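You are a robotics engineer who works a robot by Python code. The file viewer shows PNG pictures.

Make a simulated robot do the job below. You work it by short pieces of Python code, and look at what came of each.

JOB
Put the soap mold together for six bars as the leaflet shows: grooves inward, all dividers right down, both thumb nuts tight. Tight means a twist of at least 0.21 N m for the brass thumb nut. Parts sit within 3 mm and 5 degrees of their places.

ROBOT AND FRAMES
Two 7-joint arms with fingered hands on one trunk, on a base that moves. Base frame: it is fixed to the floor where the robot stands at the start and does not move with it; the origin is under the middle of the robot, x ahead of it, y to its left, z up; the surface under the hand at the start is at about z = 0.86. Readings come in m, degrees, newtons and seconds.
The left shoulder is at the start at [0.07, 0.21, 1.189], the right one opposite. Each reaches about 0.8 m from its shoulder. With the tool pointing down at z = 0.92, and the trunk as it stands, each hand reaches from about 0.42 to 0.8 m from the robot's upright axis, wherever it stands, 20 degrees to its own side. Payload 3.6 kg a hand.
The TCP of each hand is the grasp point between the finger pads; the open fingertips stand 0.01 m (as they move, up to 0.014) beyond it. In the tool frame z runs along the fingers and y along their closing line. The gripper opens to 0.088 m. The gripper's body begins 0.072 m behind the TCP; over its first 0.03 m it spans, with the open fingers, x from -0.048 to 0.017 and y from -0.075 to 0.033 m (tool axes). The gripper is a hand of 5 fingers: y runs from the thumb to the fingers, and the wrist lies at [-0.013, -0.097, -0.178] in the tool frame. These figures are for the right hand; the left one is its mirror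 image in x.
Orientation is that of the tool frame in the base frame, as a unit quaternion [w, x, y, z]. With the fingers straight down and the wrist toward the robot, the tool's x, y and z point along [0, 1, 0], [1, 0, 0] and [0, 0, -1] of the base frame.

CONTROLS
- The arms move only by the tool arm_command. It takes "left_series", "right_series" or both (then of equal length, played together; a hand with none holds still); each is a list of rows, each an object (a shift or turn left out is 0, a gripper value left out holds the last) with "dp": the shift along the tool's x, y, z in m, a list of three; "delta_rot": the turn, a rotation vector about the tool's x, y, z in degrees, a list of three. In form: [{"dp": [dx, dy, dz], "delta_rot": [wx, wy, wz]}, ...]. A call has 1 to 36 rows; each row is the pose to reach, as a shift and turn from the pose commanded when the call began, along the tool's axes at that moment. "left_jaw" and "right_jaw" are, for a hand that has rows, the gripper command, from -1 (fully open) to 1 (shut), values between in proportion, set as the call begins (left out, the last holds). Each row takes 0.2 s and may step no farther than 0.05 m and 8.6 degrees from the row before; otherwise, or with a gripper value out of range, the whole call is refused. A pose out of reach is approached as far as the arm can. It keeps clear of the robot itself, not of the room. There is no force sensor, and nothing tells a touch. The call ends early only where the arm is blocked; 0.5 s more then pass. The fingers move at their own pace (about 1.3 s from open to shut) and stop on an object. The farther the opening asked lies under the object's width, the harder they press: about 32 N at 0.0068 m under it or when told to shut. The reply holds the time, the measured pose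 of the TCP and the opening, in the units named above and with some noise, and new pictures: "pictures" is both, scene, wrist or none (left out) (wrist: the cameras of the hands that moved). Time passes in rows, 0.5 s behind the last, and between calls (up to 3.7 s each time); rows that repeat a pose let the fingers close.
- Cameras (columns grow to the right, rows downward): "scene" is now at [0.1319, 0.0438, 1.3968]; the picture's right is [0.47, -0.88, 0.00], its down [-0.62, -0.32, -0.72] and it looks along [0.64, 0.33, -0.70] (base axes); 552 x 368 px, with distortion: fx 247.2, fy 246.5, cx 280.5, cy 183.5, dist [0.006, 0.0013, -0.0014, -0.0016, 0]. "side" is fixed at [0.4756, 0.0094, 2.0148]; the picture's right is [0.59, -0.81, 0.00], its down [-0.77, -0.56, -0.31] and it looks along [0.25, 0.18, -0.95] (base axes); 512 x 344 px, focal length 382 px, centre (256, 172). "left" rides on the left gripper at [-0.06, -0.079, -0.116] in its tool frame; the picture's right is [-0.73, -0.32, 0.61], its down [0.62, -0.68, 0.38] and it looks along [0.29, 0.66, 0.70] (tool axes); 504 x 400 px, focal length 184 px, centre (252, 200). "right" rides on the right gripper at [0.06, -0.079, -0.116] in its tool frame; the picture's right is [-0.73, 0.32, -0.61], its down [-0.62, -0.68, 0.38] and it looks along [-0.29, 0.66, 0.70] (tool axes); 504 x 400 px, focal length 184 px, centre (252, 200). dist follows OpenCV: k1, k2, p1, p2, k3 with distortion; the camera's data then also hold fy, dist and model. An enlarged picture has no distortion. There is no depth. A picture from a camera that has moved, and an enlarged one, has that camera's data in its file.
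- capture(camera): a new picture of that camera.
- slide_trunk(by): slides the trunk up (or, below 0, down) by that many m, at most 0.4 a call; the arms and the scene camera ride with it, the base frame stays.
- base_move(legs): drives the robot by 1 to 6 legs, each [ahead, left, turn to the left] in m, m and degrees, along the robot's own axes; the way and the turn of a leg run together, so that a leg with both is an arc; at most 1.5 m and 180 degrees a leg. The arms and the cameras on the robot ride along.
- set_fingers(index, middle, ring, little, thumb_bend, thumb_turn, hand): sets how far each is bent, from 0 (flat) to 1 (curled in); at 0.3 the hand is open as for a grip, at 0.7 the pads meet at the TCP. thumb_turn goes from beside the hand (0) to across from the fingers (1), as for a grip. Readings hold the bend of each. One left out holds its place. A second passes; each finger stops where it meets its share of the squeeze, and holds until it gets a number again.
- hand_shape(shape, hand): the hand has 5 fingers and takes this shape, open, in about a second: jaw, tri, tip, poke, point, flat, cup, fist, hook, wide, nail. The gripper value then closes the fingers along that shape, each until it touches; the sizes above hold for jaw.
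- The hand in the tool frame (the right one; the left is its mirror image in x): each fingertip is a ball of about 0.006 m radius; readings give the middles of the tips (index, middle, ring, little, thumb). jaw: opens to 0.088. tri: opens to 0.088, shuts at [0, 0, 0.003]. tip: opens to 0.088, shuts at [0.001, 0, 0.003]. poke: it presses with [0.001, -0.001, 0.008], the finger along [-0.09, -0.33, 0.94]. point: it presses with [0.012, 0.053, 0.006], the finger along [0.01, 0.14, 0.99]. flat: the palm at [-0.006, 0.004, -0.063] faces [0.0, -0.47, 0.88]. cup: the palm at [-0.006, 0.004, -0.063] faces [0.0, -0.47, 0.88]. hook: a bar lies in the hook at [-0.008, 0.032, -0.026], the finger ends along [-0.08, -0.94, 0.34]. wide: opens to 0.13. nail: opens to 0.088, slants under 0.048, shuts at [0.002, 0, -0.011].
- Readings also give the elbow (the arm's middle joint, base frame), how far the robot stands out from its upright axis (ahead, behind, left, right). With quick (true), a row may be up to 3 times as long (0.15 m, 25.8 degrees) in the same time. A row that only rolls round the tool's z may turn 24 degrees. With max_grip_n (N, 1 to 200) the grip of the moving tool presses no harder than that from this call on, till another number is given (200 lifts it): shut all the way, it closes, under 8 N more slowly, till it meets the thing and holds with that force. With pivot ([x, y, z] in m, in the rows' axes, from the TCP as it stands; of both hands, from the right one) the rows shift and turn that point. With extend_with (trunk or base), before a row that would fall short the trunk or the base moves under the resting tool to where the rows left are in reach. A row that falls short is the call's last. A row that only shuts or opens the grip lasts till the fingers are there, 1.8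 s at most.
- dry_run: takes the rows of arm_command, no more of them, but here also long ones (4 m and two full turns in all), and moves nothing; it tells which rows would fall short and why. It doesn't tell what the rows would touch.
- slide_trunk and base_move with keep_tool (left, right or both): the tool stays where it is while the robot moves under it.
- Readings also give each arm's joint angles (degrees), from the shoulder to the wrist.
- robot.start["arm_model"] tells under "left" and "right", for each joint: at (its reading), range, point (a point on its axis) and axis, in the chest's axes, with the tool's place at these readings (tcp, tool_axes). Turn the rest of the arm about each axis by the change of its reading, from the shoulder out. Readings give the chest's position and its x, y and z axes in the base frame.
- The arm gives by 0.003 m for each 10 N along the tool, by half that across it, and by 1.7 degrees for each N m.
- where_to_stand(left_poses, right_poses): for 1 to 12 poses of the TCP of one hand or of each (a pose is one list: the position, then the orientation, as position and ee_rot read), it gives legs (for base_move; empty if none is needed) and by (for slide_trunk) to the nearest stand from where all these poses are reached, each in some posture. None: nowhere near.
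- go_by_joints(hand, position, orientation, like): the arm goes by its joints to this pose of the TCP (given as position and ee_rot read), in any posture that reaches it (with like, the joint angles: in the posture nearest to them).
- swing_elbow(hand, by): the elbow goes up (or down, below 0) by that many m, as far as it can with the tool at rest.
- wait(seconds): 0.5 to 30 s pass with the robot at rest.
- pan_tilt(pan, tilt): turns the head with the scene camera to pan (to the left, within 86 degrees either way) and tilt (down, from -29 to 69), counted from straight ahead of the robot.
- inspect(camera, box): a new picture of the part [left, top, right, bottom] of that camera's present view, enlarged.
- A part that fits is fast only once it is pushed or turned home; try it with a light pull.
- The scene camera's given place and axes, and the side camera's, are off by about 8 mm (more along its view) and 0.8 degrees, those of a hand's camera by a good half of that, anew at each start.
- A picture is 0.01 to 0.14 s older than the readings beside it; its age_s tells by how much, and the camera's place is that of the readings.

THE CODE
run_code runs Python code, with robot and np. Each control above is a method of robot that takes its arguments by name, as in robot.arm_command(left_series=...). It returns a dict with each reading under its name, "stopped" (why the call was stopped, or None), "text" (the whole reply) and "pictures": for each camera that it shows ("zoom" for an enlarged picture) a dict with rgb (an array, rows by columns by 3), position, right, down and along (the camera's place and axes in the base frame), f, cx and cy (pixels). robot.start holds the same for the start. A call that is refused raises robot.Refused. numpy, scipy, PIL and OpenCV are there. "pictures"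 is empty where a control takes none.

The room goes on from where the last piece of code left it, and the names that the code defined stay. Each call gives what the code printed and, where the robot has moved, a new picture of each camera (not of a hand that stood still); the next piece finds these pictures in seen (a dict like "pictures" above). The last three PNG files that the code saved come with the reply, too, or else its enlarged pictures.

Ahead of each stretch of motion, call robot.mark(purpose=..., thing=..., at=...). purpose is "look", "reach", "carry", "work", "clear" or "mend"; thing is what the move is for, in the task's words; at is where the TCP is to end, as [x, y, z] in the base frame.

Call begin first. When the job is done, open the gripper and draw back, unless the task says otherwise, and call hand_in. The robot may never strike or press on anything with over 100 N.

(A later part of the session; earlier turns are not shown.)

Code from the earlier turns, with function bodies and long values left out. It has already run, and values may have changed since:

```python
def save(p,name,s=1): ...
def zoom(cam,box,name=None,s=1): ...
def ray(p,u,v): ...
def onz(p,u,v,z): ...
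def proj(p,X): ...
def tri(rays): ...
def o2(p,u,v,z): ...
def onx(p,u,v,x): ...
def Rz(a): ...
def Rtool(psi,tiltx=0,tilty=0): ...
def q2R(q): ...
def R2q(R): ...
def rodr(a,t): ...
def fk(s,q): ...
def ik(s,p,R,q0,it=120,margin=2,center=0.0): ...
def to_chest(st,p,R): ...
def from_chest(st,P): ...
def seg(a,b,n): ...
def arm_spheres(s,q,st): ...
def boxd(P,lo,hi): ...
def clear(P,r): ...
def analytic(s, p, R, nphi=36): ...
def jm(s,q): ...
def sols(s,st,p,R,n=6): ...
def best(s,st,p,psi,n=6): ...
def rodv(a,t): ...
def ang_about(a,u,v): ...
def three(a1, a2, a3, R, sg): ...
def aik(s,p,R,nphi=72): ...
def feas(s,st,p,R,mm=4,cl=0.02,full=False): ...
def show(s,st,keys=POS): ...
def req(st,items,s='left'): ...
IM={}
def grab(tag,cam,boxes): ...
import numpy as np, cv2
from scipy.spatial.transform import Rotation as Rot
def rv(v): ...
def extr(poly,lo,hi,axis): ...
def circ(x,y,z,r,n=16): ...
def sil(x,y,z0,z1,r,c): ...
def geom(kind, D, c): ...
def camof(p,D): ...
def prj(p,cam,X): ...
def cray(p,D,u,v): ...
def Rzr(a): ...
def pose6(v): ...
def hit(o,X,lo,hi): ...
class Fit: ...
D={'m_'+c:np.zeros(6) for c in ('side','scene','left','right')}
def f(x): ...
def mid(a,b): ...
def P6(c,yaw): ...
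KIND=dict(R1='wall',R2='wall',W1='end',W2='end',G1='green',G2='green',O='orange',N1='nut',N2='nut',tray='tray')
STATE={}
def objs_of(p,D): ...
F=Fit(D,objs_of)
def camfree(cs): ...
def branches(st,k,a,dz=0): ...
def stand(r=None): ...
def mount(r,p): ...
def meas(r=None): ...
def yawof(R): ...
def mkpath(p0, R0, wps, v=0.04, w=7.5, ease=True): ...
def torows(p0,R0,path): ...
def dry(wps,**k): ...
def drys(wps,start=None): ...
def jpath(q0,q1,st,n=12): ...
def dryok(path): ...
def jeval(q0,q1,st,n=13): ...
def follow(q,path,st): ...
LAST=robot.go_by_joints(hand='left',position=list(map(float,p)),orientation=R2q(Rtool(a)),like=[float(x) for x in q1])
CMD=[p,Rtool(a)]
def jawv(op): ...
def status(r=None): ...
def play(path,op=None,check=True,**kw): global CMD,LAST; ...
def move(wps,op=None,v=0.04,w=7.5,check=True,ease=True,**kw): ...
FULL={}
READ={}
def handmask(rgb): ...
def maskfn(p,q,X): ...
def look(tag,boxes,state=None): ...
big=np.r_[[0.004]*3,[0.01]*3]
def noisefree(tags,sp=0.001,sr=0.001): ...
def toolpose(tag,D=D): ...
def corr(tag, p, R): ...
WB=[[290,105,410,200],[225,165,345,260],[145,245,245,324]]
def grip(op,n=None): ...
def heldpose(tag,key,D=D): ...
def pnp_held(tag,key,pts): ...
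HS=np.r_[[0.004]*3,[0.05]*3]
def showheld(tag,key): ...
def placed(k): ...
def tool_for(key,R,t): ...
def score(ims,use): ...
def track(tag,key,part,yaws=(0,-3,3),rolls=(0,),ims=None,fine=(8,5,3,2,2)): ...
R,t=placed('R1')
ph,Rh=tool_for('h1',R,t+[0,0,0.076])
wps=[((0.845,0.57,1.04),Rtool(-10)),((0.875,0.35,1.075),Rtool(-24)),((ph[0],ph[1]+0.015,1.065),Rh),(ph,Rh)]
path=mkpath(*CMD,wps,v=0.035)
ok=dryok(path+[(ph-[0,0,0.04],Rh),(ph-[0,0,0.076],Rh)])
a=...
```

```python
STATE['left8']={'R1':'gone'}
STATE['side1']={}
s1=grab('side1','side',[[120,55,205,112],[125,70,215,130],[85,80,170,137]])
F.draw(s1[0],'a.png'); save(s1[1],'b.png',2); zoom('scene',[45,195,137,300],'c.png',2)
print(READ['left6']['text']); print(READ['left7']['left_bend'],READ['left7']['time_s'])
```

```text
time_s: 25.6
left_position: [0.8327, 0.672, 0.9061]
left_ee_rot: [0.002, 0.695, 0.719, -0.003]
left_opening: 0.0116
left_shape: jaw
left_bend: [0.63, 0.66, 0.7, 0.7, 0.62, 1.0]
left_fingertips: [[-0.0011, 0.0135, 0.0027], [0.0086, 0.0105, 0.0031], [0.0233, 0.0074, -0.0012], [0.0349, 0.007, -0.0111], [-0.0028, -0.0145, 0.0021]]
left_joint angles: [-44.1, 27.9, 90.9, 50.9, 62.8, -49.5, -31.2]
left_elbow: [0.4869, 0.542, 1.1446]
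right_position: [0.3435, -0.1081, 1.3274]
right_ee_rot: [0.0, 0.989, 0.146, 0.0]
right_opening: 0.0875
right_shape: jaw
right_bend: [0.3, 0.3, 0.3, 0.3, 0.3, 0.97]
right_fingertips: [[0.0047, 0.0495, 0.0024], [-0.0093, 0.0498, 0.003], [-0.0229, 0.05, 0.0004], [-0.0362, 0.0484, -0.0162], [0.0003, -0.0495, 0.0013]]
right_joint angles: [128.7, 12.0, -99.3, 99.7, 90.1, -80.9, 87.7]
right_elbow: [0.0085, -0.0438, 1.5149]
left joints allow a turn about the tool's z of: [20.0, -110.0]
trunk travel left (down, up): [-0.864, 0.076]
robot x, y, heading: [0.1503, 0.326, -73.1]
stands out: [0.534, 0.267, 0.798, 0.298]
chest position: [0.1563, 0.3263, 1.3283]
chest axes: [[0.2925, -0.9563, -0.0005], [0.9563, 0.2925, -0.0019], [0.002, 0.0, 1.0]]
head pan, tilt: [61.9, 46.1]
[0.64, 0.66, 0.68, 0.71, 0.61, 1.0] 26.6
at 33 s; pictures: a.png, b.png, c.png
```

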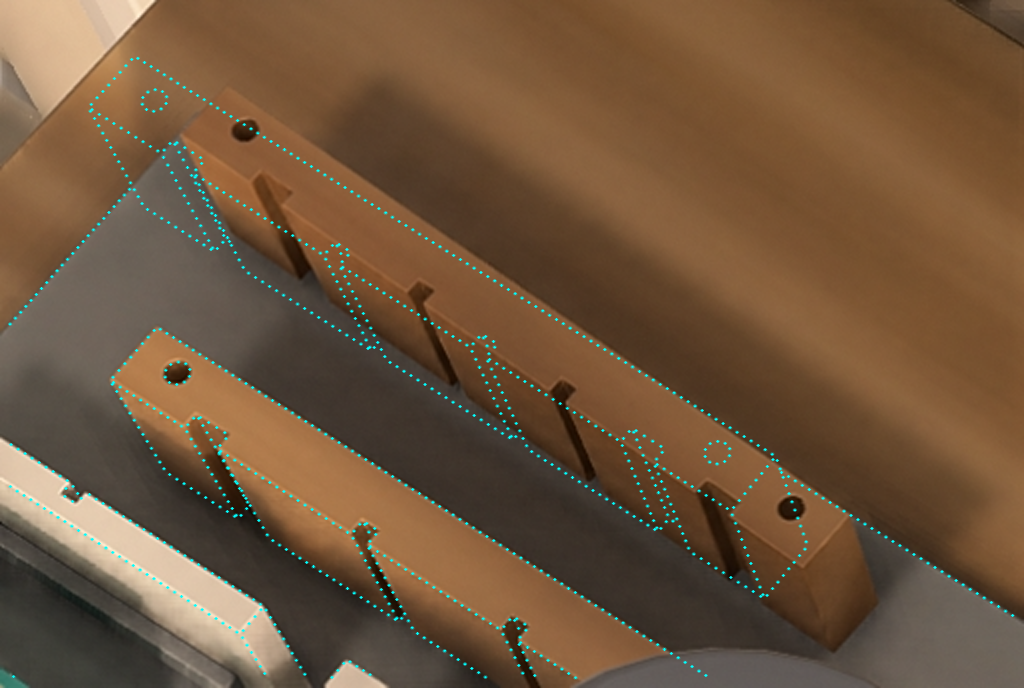

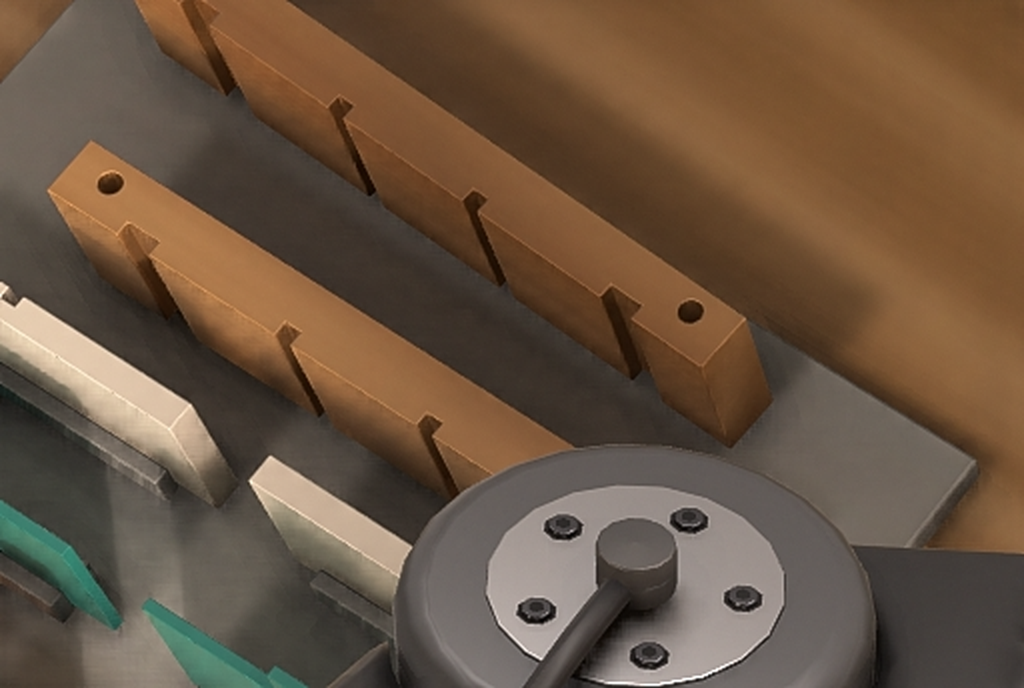

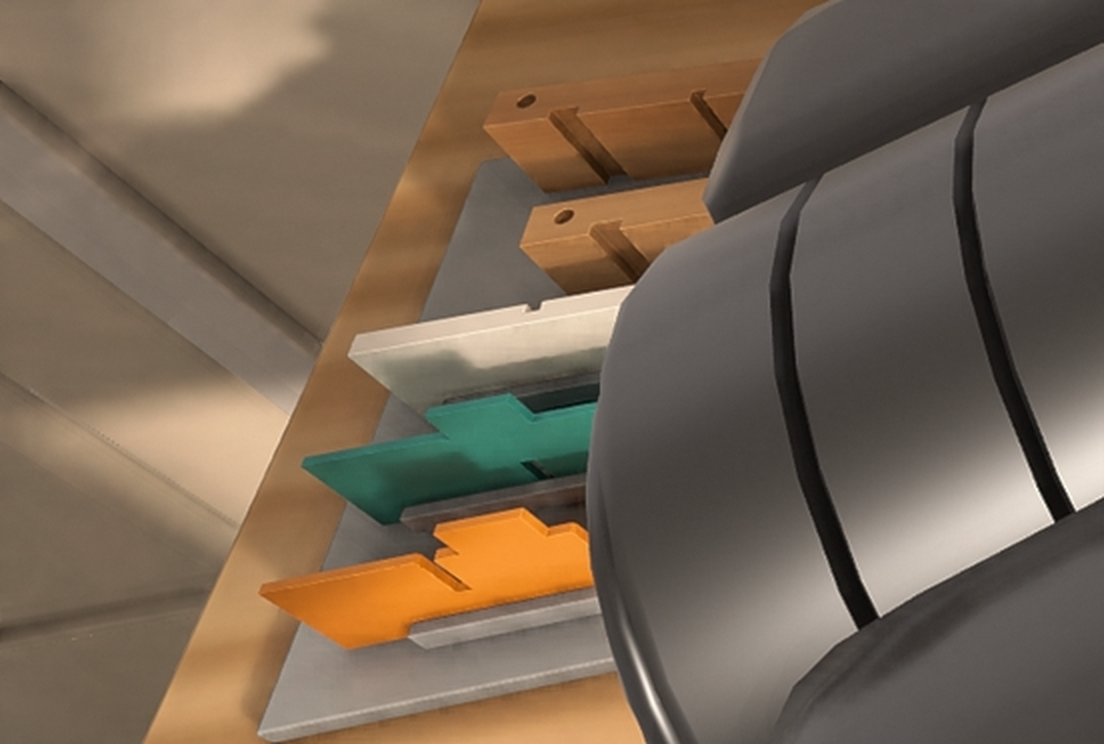

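```python
print(LAST['text'])
zoom('scene',[270,105,362,166],'a.png',2); zoom('left',[180,170,280,260],'b.png',2)
p=FULL['left7']; save(IM['left7'][1],'c.png',2)
D['R1']=D['R1']+[0.004,-0.027,0,np.radians(-2.5),0,0]
D['R1_old']=D['R1_0']
F.run(s1[:2],{'R1':(None,[.01,.01,0,.05,0,0])},use=['R1'],rads=(14,10,6,4,2,2)); print(D['R1'],np.degrees(D['R1'][3]))
```

```text
time_s: 32.5
left_position: [0.882, 0.0544, 1.0029]
left_ee_rot: [0.006, 0.788, 0.615, -0.003]
left_opening: 0.0
left_shape: jaw
left_bend: [0.72, 0.68, 0.71, 0.71, 0.72, 1.0]
left_fingertips: [[-0.0046, 0.0002, 0.0027], [0.0053, 0.0059, 0.004], [0.0229, 0.0033, -0.0006], [0.0354, 0.0037, -0.0115], [0.0013, 0.0023, 0.0002]]
left_joint angles: [9.2, 66.1, -8.8, 81.2, 34.4, -66.7, 62.2]
left_elbow: [0.6575, 0.3559, 1.2046]
right_position: [0.3449, -0.1084, 1.3258]
right_ee_rot: [-0.001, 0.989, 0.146, -0.001]
right_opening: 0.0875
right_shape: jaw
right_bend: [0.3, 0.3, 0.3, 0.3, 0.3, 0.97]
right_fingertips: [[0.0047, 0.0495, 0.0024], [-0.0093, 0.0498, 0.003], [-0.0229, 0.05, 0.0004], [-0.0362, 0.0484, -0.0162], [0.0003, -0.0495, 0.0013]]
right_joint angles: [128.9, 12.0, -99.2, 100.0, 90.2, -81.0, 87.9]
right_elbow: [0.0085, -0.0438, 1.5149]
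left joints allow a turn about the tool's z of: [90.0, -20.0]
trunk travel left (down, up): [-0.864, 0.076]
robot x, y, heading: [0.1503, 0.3259, -73.1]
stands out: [0.535, 0.267, 0.662, 0.298]
chest position: [0.1578, 0.3246, 1.3286]
chest axes: [[0.2925, -0.9563, -0.0023], [0.9563, 0.2925, -0.0019], [0.0025, -0.0016, 1.0]]
head pan, tilt: [61.9, 46.1]
[('side1', 379, 0.15), ('side1', 312, 0.13)]
[0.835  0.6487 0.     1.5635 0.     0.    ] 89.58050260754459
at 33 s; pictures: a.png, b.png, c.png
```

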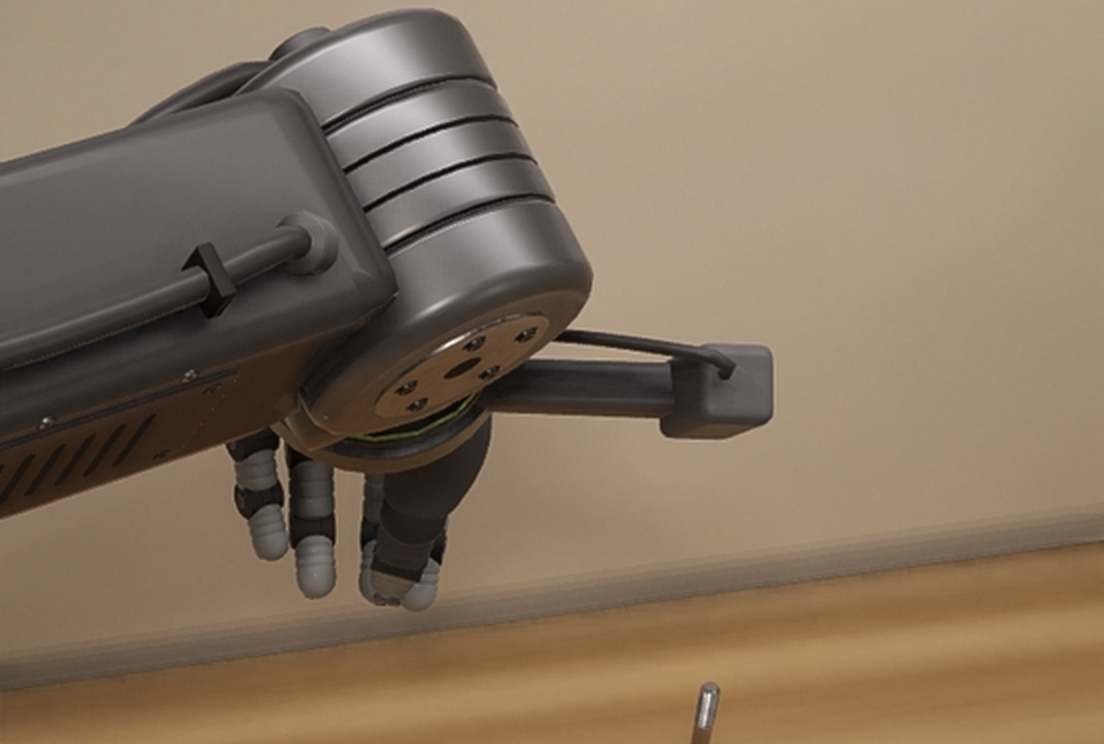

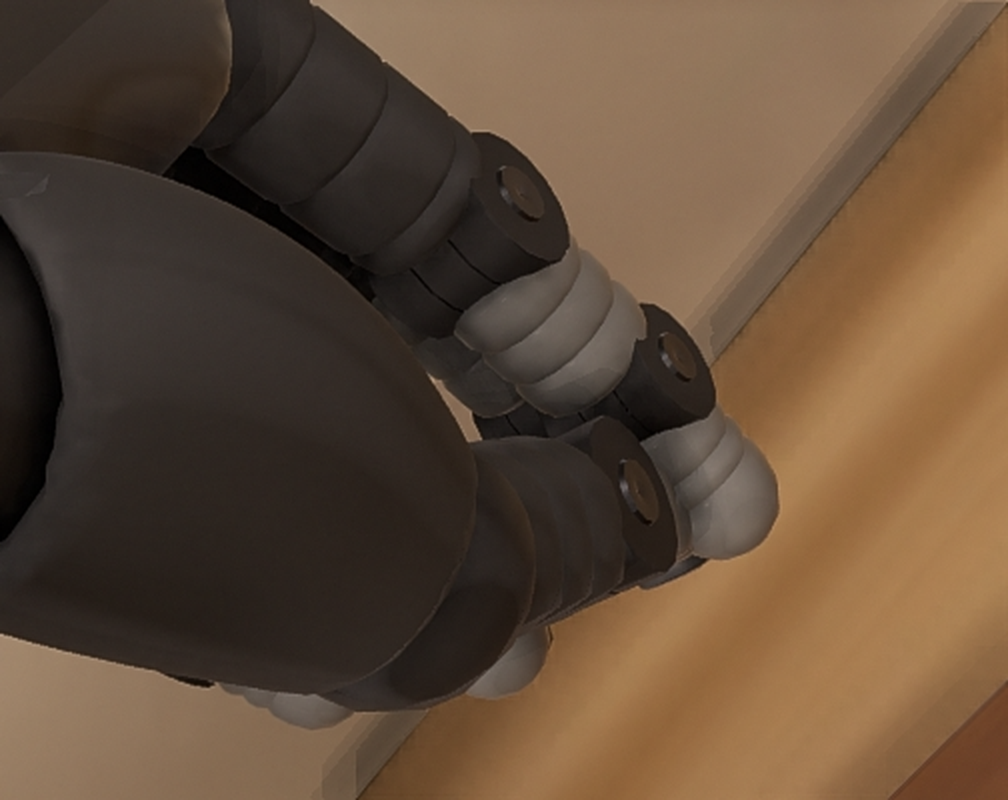

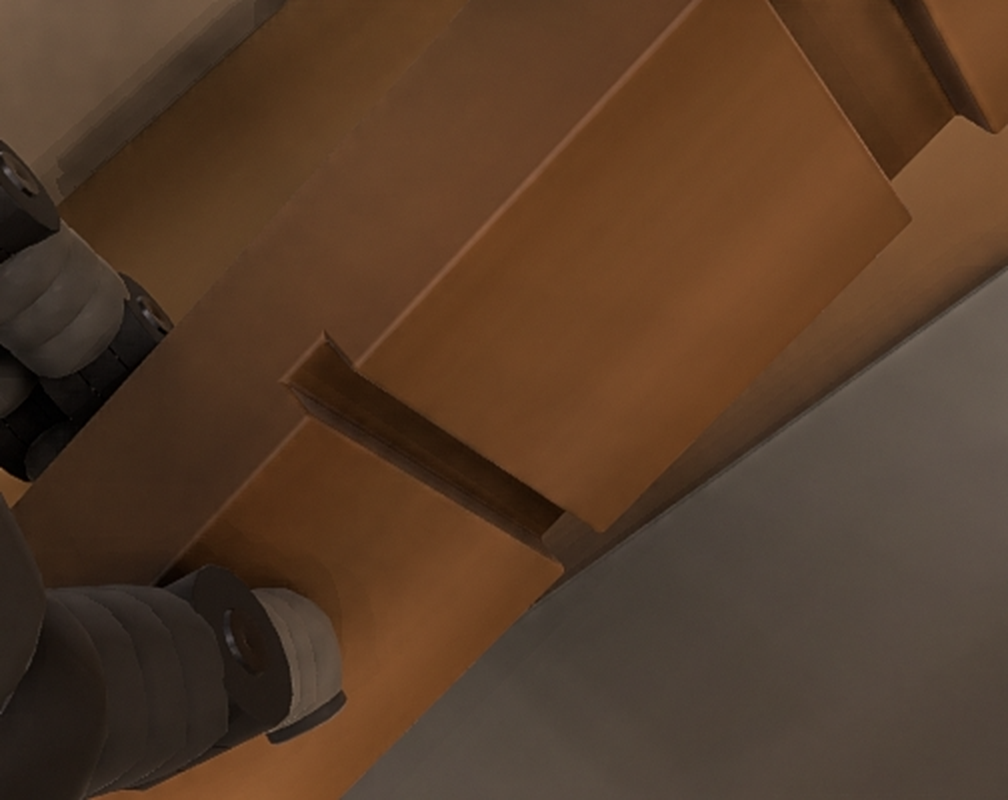

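```python
g=np.array([D['R1'][0],D['R1'][1],0.904]); yw=np.degrees(D['R1'][3])-90
robot.mark(purpose='mend',thing='far long wall',at=list(map(float,g)))
LAST=robot.hand_shape(shape='tri',hand='left'); print(LAST['left_fingertips'],LAST['left_bend'],LAST['left_opening'])
move([((0.875,0.10,1.05),Rtool(-16)),((0.86,0.32,1.06),Rtool(-20)),((0.84,0.55,1.02),Rtool(-5)),((g[0],g[1],0.965),Rtool(yw))],op=0.04)
print(LAST['left_fingertips'],LAST['left_bend'])
a=look('left9',WB+[[195,280,345,400],[330,190,504,328]],{})
F.run(a,{'n_left9':(np.zeros(6),big)},use=['R2','W1','W2','tray'],rads=(14,10,6,4,2,2))
F.run(a+s1[:2],{'n_left9':(np.zeros(6),big),'R1':(None,[.01,.01,0,.05,0,0])},rads=(6,4,2,2)); print(D['R1'],np.degrees(D['R1'][3]),toolpose('left9')[1]); F.draw(FULL['left9'],'a.png');
```

```text
[[-0.0071, 0.0483, 0.0027], [0.0082, 0.045, 0.0045], [0.021, -0.0076, -0.0438], [0.0287, -0.0081, -0.0482], [0.0002, -0.0429, 0.0035]] [0.32, 0.34, 0.94, 0.93, 0.32, 0.98] 0.0813
t 37.5 stopped: None | tcp [0.8354 0.6497 0.965 ] yaw -0.32 | err mm [0.4 1.  0. ] deg [0.08 0.08 0.1 ] | open 0.0393 | q [-50.0, 24.3, 90.1, 67.3, 61.6, -55.8, -19.9] chest [0.1574, 0.3259, 1.3281]
[[-0.008, 0.0257, 0.0029], [0.007, 0.0256, 0.0044], [0.0203, -0.0063, -0.0472], [0.0312, -0.0072, -0.0511], [0.0007, -0.027, 0.0018]] [0.52, 0.52, 0.95, 0.96, 0.51, 1.0]
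[('left9', 16, 0.63), ('left9', 0, 0), ('left9', 17, 0.04), ('left9', 373, 0.21), ('left9', 422, 0.34)]
[('left9', 171, 0.38), ('left9', 257, 0.13), ('left9', 194, 0.27), ('left9', 494, 0.26), ('left9', 527, 0.32), ('side1', 748, 0.18), ('side1', 863, 0.2)]
[0.8351 0.6488 0.     1.5634 0.     0.    ] 89.57362406047794 [0.8349 0.6499 0.9644]
at 38 s; pictures: scene, left, side, a.png
```

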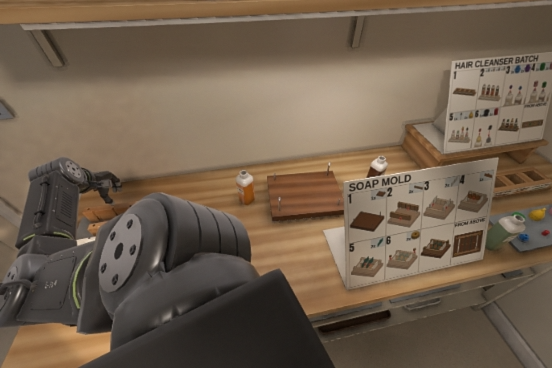

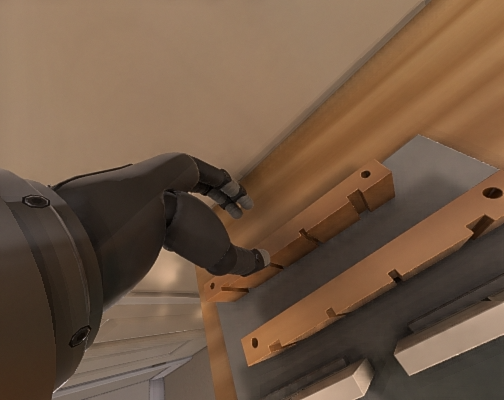

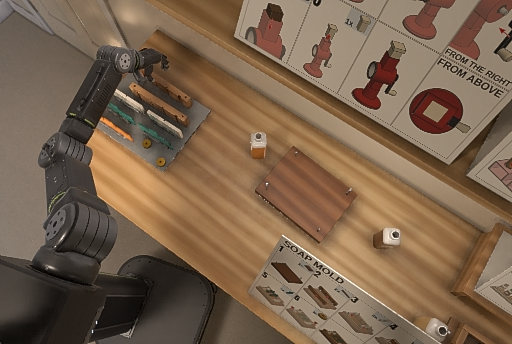

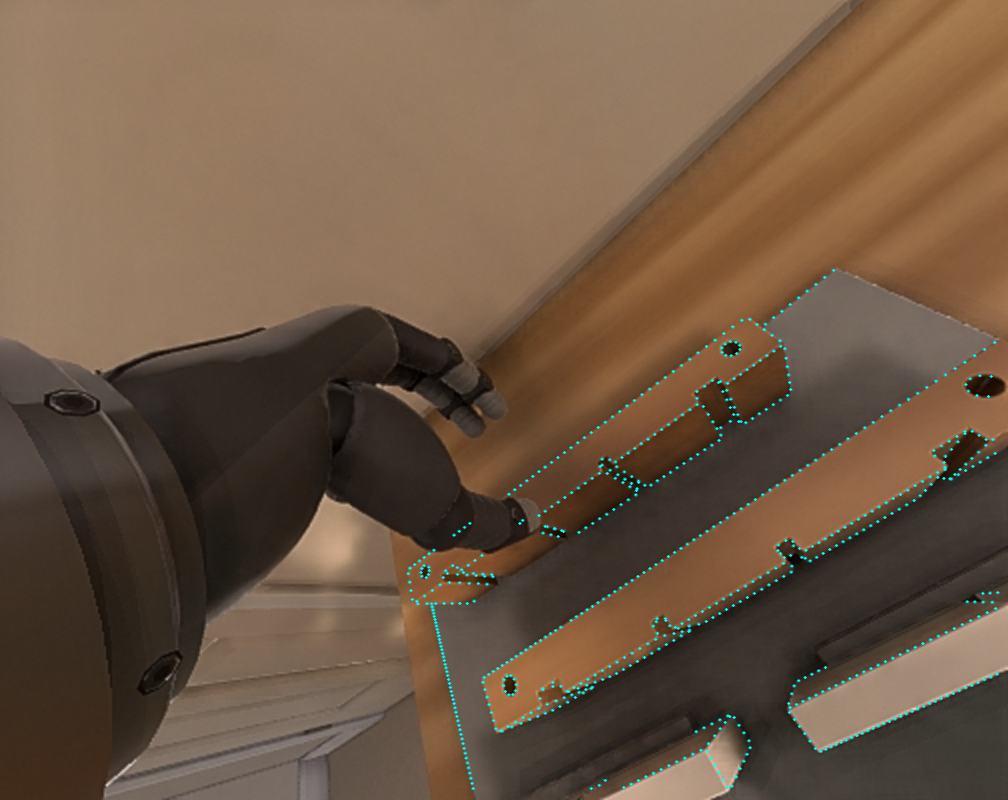

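```python
z1=zoom('scene',[60,155,152,216],'a.png',2); z2=zoom('side',[115,35,200,92],'b.png',2); zoom('left',[170,160,280,290],'c.png',2)
for z,c in ((z1,'scene'),(z2,'side')):
    z['cam']=c; z['tag']=c+'X'; Rt,tt=toolpose('left9')
    print(c,[np.round(prj(z,camof(z,D),Rt@np.array(x)+tt)*2) for x in LAST['left_fingertips']+[[0.022,0.025,-0.018]]])
```

```text
scene [array([729., 429.]), array([668., 441.]), array([467., 399.]), array([407., 397.]), array([632., 589.]), array([561., 390.])]
side [array([616., 424.]), array([574., 398.]), array([405., 343.]), array([366., 314.]), array([458., 545.]), array([510., 321.])]
at 38 s; pictures: a.png, b.png, c.png
```

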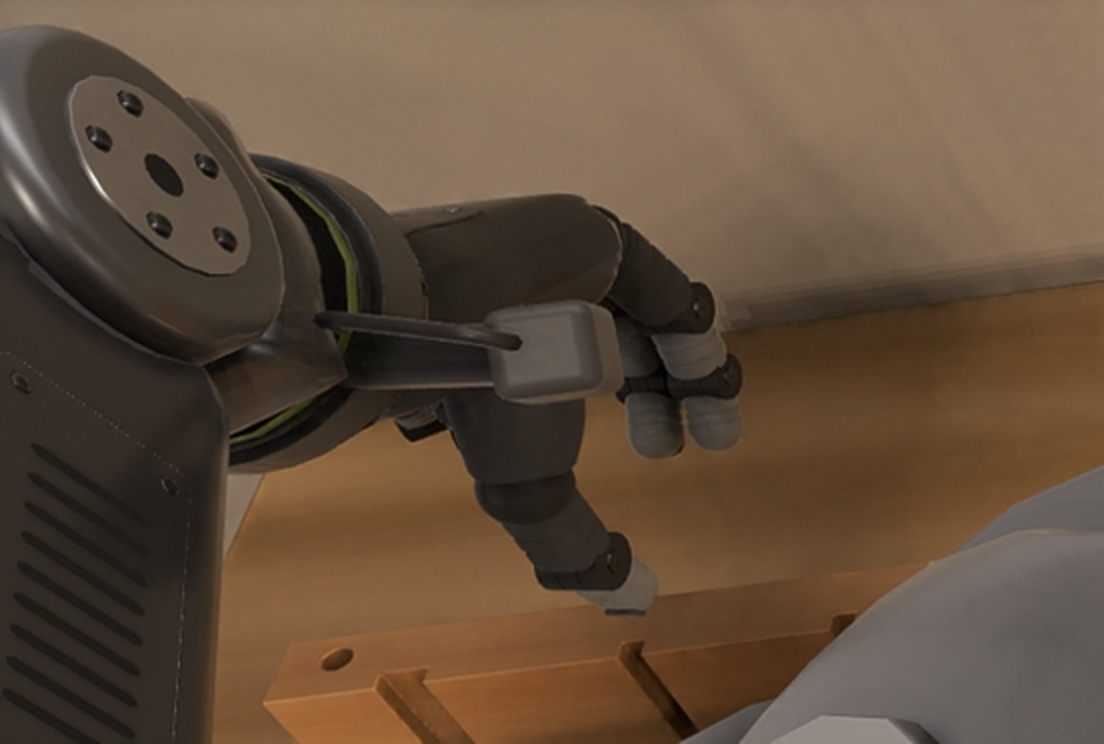

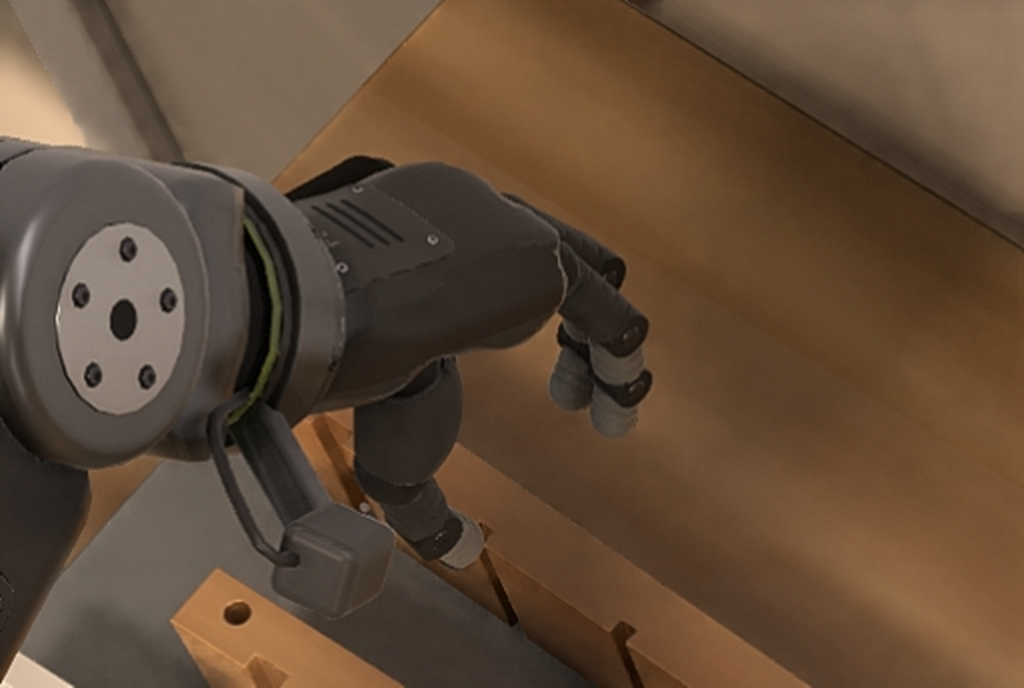

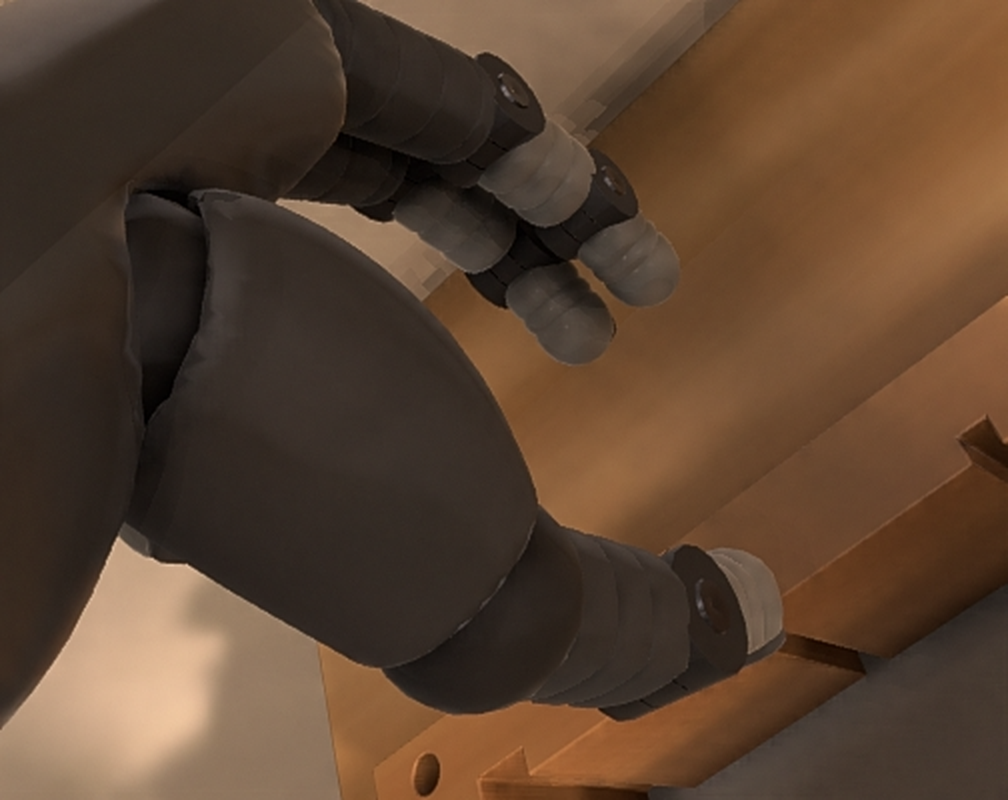

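```python
g=np.array([D['R1'][0],D['R1'][1],0.904]); yw=np.degrees(D['R1'][3])-90
pc,Rc=corr('left9',g,Rtool(yw)); print(pc)
move([((pc[0],pc[1],0.935),Rc),(pc,Rc)],v=0.025)
grip(0,200); print(LAST['left_fingertips'],LAST['left_bend'])
D['h1']=np.array([0,0,0.034,0,0,0.])
a=look('left10',WB+[[195,280,345,400]],{'R1':'h1'}); track('left10','h1','R1',yaws=(0,-4,4,8))
move([(CMD[0]+[0,0,0.01],CMD[1])]); print(LAST['left_fingertips'],LAST['left_bend'])
a=look('left11',WB+[[195,280,345,400]],{'R1':'h1'}); track('left11','h1','R1')
F.draw(a[0],'a.png');F.draw(a[1],'b.png');
```

```text
[0.8352 0.6477 0.9046]
t 39.0 stopped: None | tcp [0.8347 0.6492 0.9037] yaw -0.32 | err mm [-0.5  1.5 -0.9] deg [0.29 0.11 0.08] | open 0.0393 | q [-44.4, 26.0, 86.9, 56.5, 62.6, -48.7, -28.0] chest [0.1573, 0.3259, 1.3281]
t 41.2 stopped: None | tcp [0.8341 0.6493 0.9027] yaw -0.49 | err mm [-1.1  1.6 -1.9] deg [ 0.45  0.28 -0.09] | open 0.0094 | q [-44.3, 26.0, 86.8, 56.5, 62.4, -48.6, -27.9] chest [0.1574, 0.3259, 1.3281]
[[-0.008, 0.0115, 0.0031], [0.0086, 0.0118, 0.0027], [0.0214, -0.0065, -0.0519], [0.0304, -0.0072, -0.0566], [-0.0008, -0.0149, 0.0018]] [0.66, 0.66, 0.99, 1.0, 0.61, 1.0]
[('left10', 373, 0.18), ('left10', 327, 0.23), ('left10', 268, 0.26), ('left10', 48, 0.16)]
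h1 in tool mm [-0.62 -1.83 32.78] deg [ 0.48  0.13 -0.59] | world [0.834  0.6477 0.8709] yaw 89.09 up [ 0.0099 -0.0024  0.9999]
t 41.9 stopped: None | tcp [0.8371 0.6486 0.9137] yaw -0.49 | err mm [ 1.9  0.9 -0.9] deg [ 0.45  0.28 -0.09] | open 0.0094 | q [-45.3, 25.6, 87.1, 58.5, 62.1, -49.7, -26.2] chest [0.1576, 0.3261, 1.3281]
[[-0.008, 0.0115, 0.0031], [0.0071, 0.0108, 0.0034], [0.0205, -0.0052, -0.0544], [0.0308, -0.0057, -0.0574], [-0.0008, -0.0149, 0.0018]] [0.66, 0.66, 1.0, 1.0, 0.61, 1.0]
[('left11', 361, 0.21), ('left11', 328, 0.34), ('left11', 267, 0.3), ('left11', 52, 0.15)]
h1 in tool mm [-1.64 -1.83 32.86] deg [ 0.4   0.89 -0.49] | world [0.835  0.6463 0.8817] yaw 89.19 up [0.0073 0.0106 0.9999]
at 42 s; pictures: scene, left, side, a.png, b.png
```

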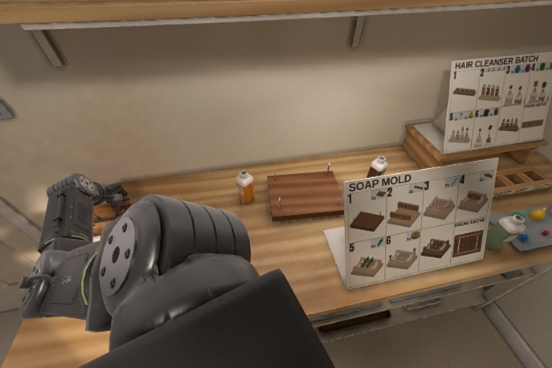

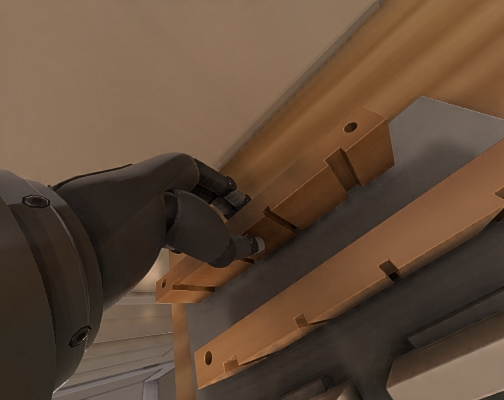

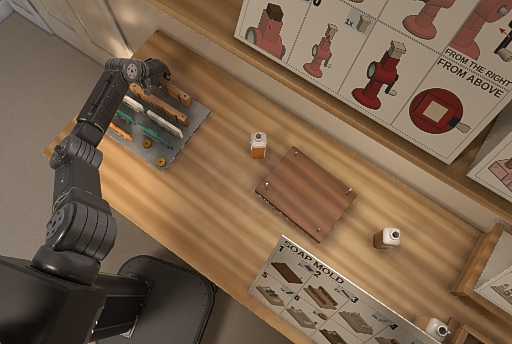

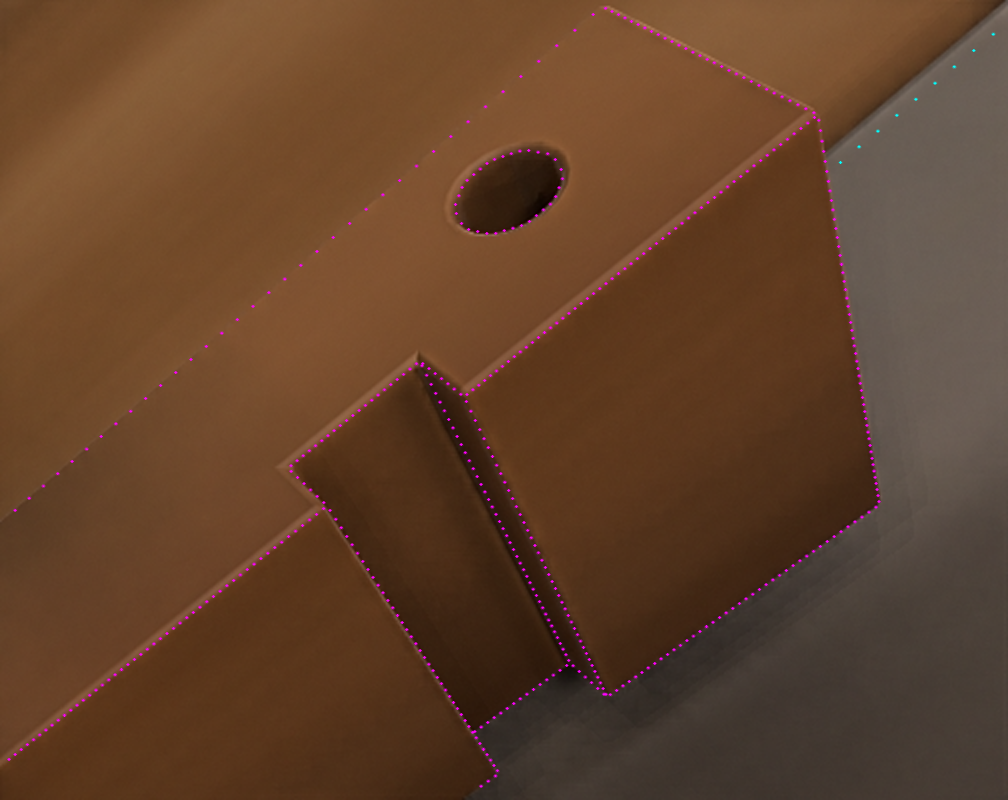

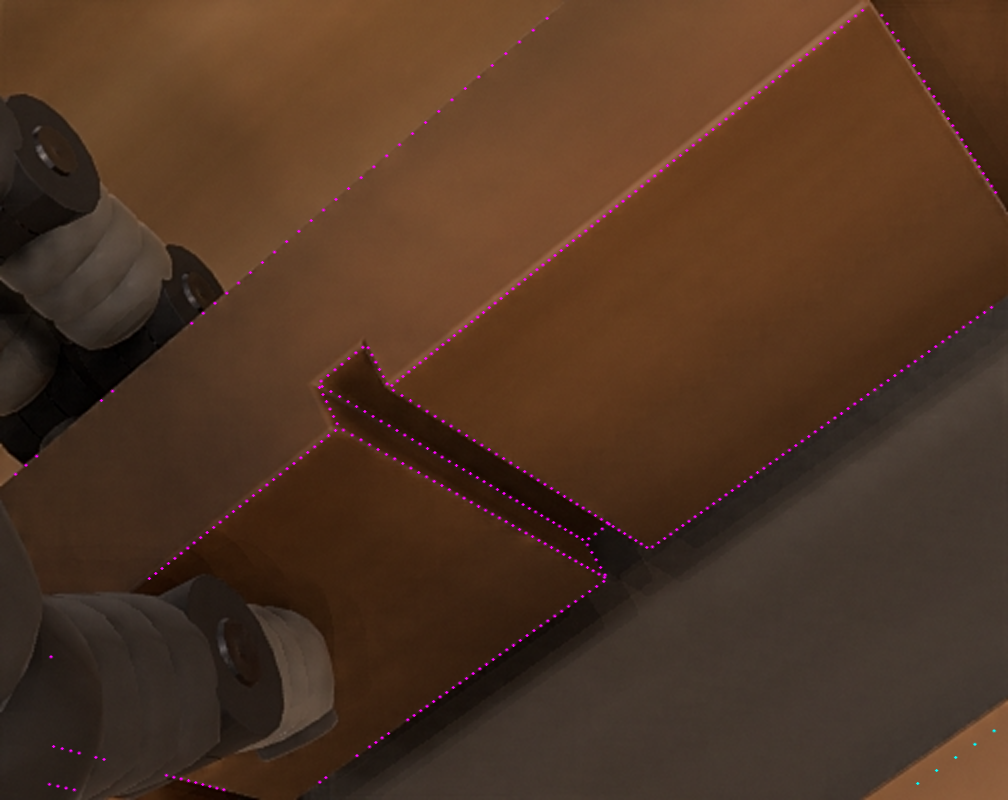

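```python
F.run(a,{'n_left11':(np.zeros(6),big)},use=['R2','tray'],rads=(14,10,6,4,2,2)); print(toolpose('left11')[1])
LAST=robot.wait(seconds=2); status(); print(LAST['left_fingertips'],LAST['left_bend'])
a=look('left12',WB+[[195,280,345,400]],{'R1':'h1'}); track('left12','h1','R1')
F.run(a,{'n_left12':(np.zeros(6),big)},use=['R2','tray'],rads=(14,10,6,4,2,2)); print(toolpose('left12')[1])
```

```text
[('left11', 9, 0.19), ('left11', 6, 0.1), ('left11', 18, 0.27), ('left11', 417, 0.18)]
[0.8362 0.6492 0.9125]
t 43.9 stopped: None | tcp [0.8365 0.6482 0.9151] yaw -0.49 | err mm [1.3 0.5 0.5] deg [ 0.37  0.19 -0.09] | open 0.0094 | q [-45.4, 25.7, 87.1, 58.6, 62.1, -49.8, -26.2] chest [0.1577, 0.326, 1.3281]
[[-0.008, 0.0115, 0.0031], [0.0071, 0.0108, 0.0034], [0.0213, -0.0055, -0.0547], [0.0307, -0.0048, -0.0592], [-0.0008, -0.0149, 0.0018]] [0.66, 0.66, 1.0, 1.0, 0.61, 1.0]
[('left12', 362, 0.21), ('left12', 332, 0.34), ('left12', 272, 0.31), ('left12', 53, 0.14)]
h1 in tool mm [-1.63 -1.83 32.87] deg [ 0.4   0.88 -0.49] | world [0.8335 0.6469 0.8806] yaw 89.15 up [0.0095 0.0132 0.9999]
[('left12', 9, 0.12), ('left12', 6, 0.2), ('left12', 18, 0.34), ('left12', 424, 0.19)]
[0.8363 0.6493 0.9132]
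at 44 s; pictures: scene, side, 213_zoom.png, 214_zoom.png, 215_zoom.png
```

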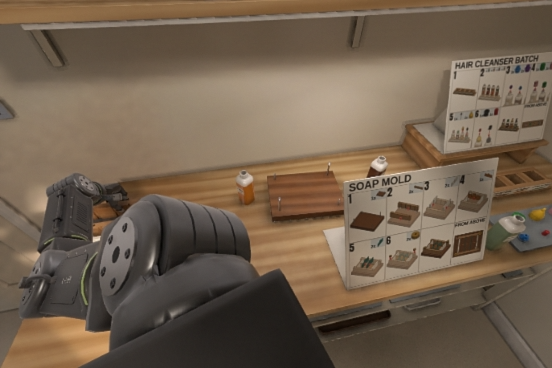

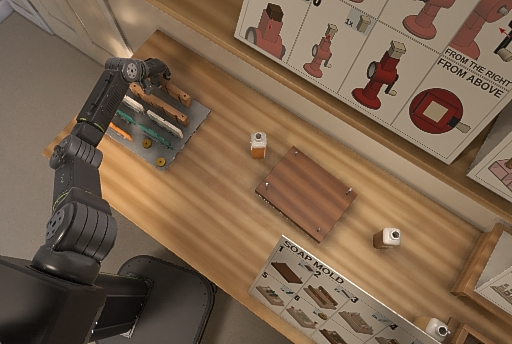

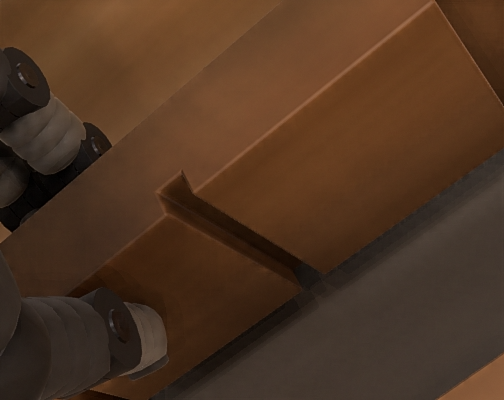

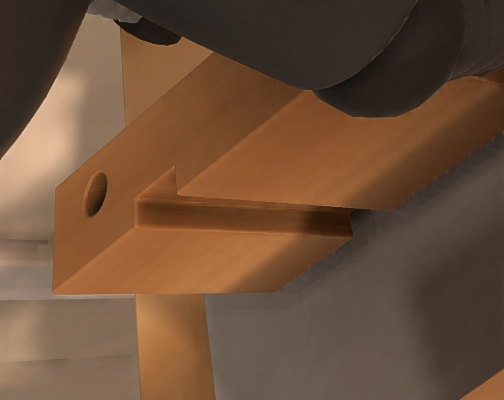

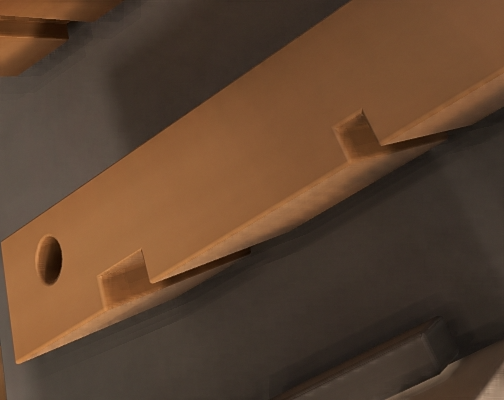

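```python
R,t=placed('R1'); ph,Rh=tool_for('h1',R,t+[0,0,0.076]); print(ph,yawof(Rh))
p0=CMD[0].copy()
for ya_,xm in [(-15,0.765),(-25,0.765),(-5,0.765),(-15,0.79),(-25,0.79)]:
    wps=[(p0+[0,0,0.055],CMD[1]),((0.80,0.54,1.01),Rtool(ya_/2)),((xm,0.38,1.04),Rtool(ya_)),((xm+0.015,0.19,1.05),Rtool(ya_)),((ph[0]-0.01,ph[1]+0.01,1.035),Rh),(ph,Rh)]
    path=mkpath(*CMD,wps,v=0.035); ok=dryok(path+[(ph-[0,0,0.04],Rh),(ph-[0,0,0.076],Rh)]); print(ya_,xm,len(path),ok[:150])
```

```text
[0.8831 0.0586 1.0009] -3.06693033478311
-15 0.765 22 row 23, 24 (row 23: joint 1 at its end (1 is at the shoulder); short by 0.01 m and 0.0 degrees; another posture of the arm reaches the last pose; with
-25 0.765 22 every row is in reach
-5 0.765 22 row 23, 24 (row 23: joint 1 at its end (1 is at the shoulder); short by 0.01 m and 0.0 degrees; another posture of the arm reaches the last pose; with
-15 0.79 22 every row is in reach
-25 0.79 22 every row is in reach
at 44 s; pictures: scene, side
```

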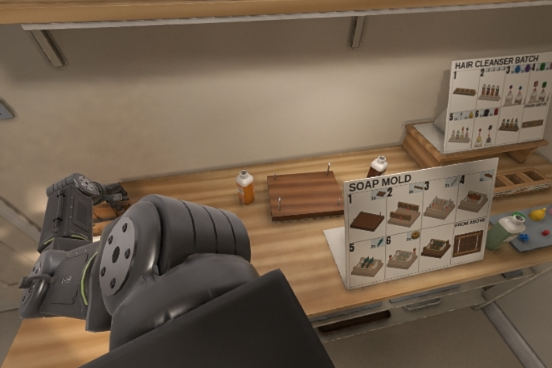

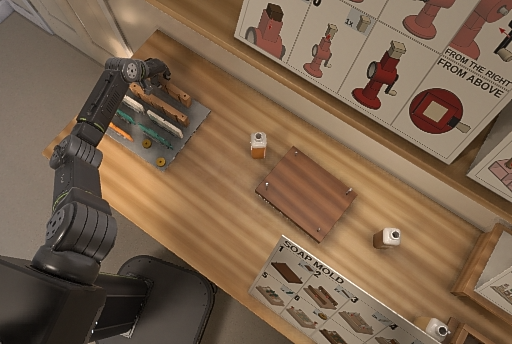

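```python
ya_,xm=-22,0.775
wps=[(p0+[0,0,0.055],CMD[1]),((0.80,0.54,1.01),Rtool(ya_/2)),((xm,0.38,1.045),Rtool(ya_)),((xm+0.02,0.19,1.058),Rtool(ya_)),((ph[0]-0.012,ph[1]+0.012,1.035),Rh),(ph,Rh)]
path=mkpath(*CMD,wps,v=0.035); ok=dryok(path+[(ph-[0,0,0.04],Rh),(ph-[0,0,0.076],Rh)]); print(ok)
def relto(tag,key,k):
    R,t=heldpose(tag,key); Rg,tg=placed(k); e=Rg.T@(t-tg); Re=Rg.T@R
    print('part vs place mm',np.round(e*1000,2),'deg',np.round(Rot.from_matrix(Re).as_rotvec(degrees=True),2),'| ends',[np.round((e+Re@np.array([s*L_,0,0])-[s*L_,0,0])*1000,2) for L_ in [dict(wall=0.098,end=0.062,green=0.062,orange=0.076,nut=0)[KIND[k]]] for s in (-1,1)])
    return e,Re
if ok.startswith('every'):
    robot.mark(purpose='carry',thing='far long wall',at=list(map(float,ph-[0,0,0.076])))
    play(path); print(LAST['left_fingertips'])
    a=look('left13',WB+[[200,270,330,373],[330,190,504,328],[310,150,410,229]],{'R1':'h1'})
    track('left13','h1','R1')
    F.run(a,{'n_left13':(np.zeros(6),big)},use=['base'],rads=(14,10,6,4,2,2)); print(D['n_left13'][:3]*1000,np.degrees(D['n_left13'][3:]),F.sd['n_left13'])
    relto('left13','h1','R1')
    F.draw(FULL['left13'],'a.png');F.draw(a[3],'b.png');F.draw(a[5],'c.png');
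```

```text
every row is in reach
t 49.9 stopped: None | tcp [0.8832 0.0594 0.9999] yaw -3.08 | err mm [ 0.1  0.8 -1. ] deg [ 0.27  0.26 -0.01] | open 0.0089 | q [16.5, 65.5, -16.1, 79.3, 31.0, -74.8, 72.1] chest [0.1575, 0.3239, 1.3248]
[[-0.0064, 0.0106, 0.0037], [0.0064, 0.0099, 0.0029], [0.0212, -0.0039, -0.0545], [0.0307, -0.0048, -0.0592], [-0.0032, -0.0146, 0.002]]
[('left13', 48, 0.48), ('left13', 106, 0.14), ('left13', 66, 0.96), ('left13', 2, 0.84), ('left13', 15, 0.12), ('left13', 94, 0.13)]
h1 in tool mm [-0.79 -4.56 34.11] deg [ 7.11  0.82 -0.47] | world [0.8791 0.0583 0.9667] yaw 86.52 up [ 0.1193 -0.011   0.9928]
[('left13', 73, 0.15), ('left13', 71, 0.06), ('left13', 32, 0.31), ('left13', 65, 0.41), ('left13', 95, 0.15), ('left13', 122, 0.14)]
[1.1366 0.6539 0.9929] [ 0.1302 -0.4248 -0.0976] [0.0005 0.0007 0.0004 0.0025 0.0021 0.0014]
part vs place mm [ 1.24  1.68 73.8 ] deg [ 6.49 -0.39  0.24] | ends [array([ 1.24,  1.3 , 73.11]), array([ 1.23,  2.06, 74.48])]
at 50 s; pictures: scene, left, side, a.png, b.png, c.png
```

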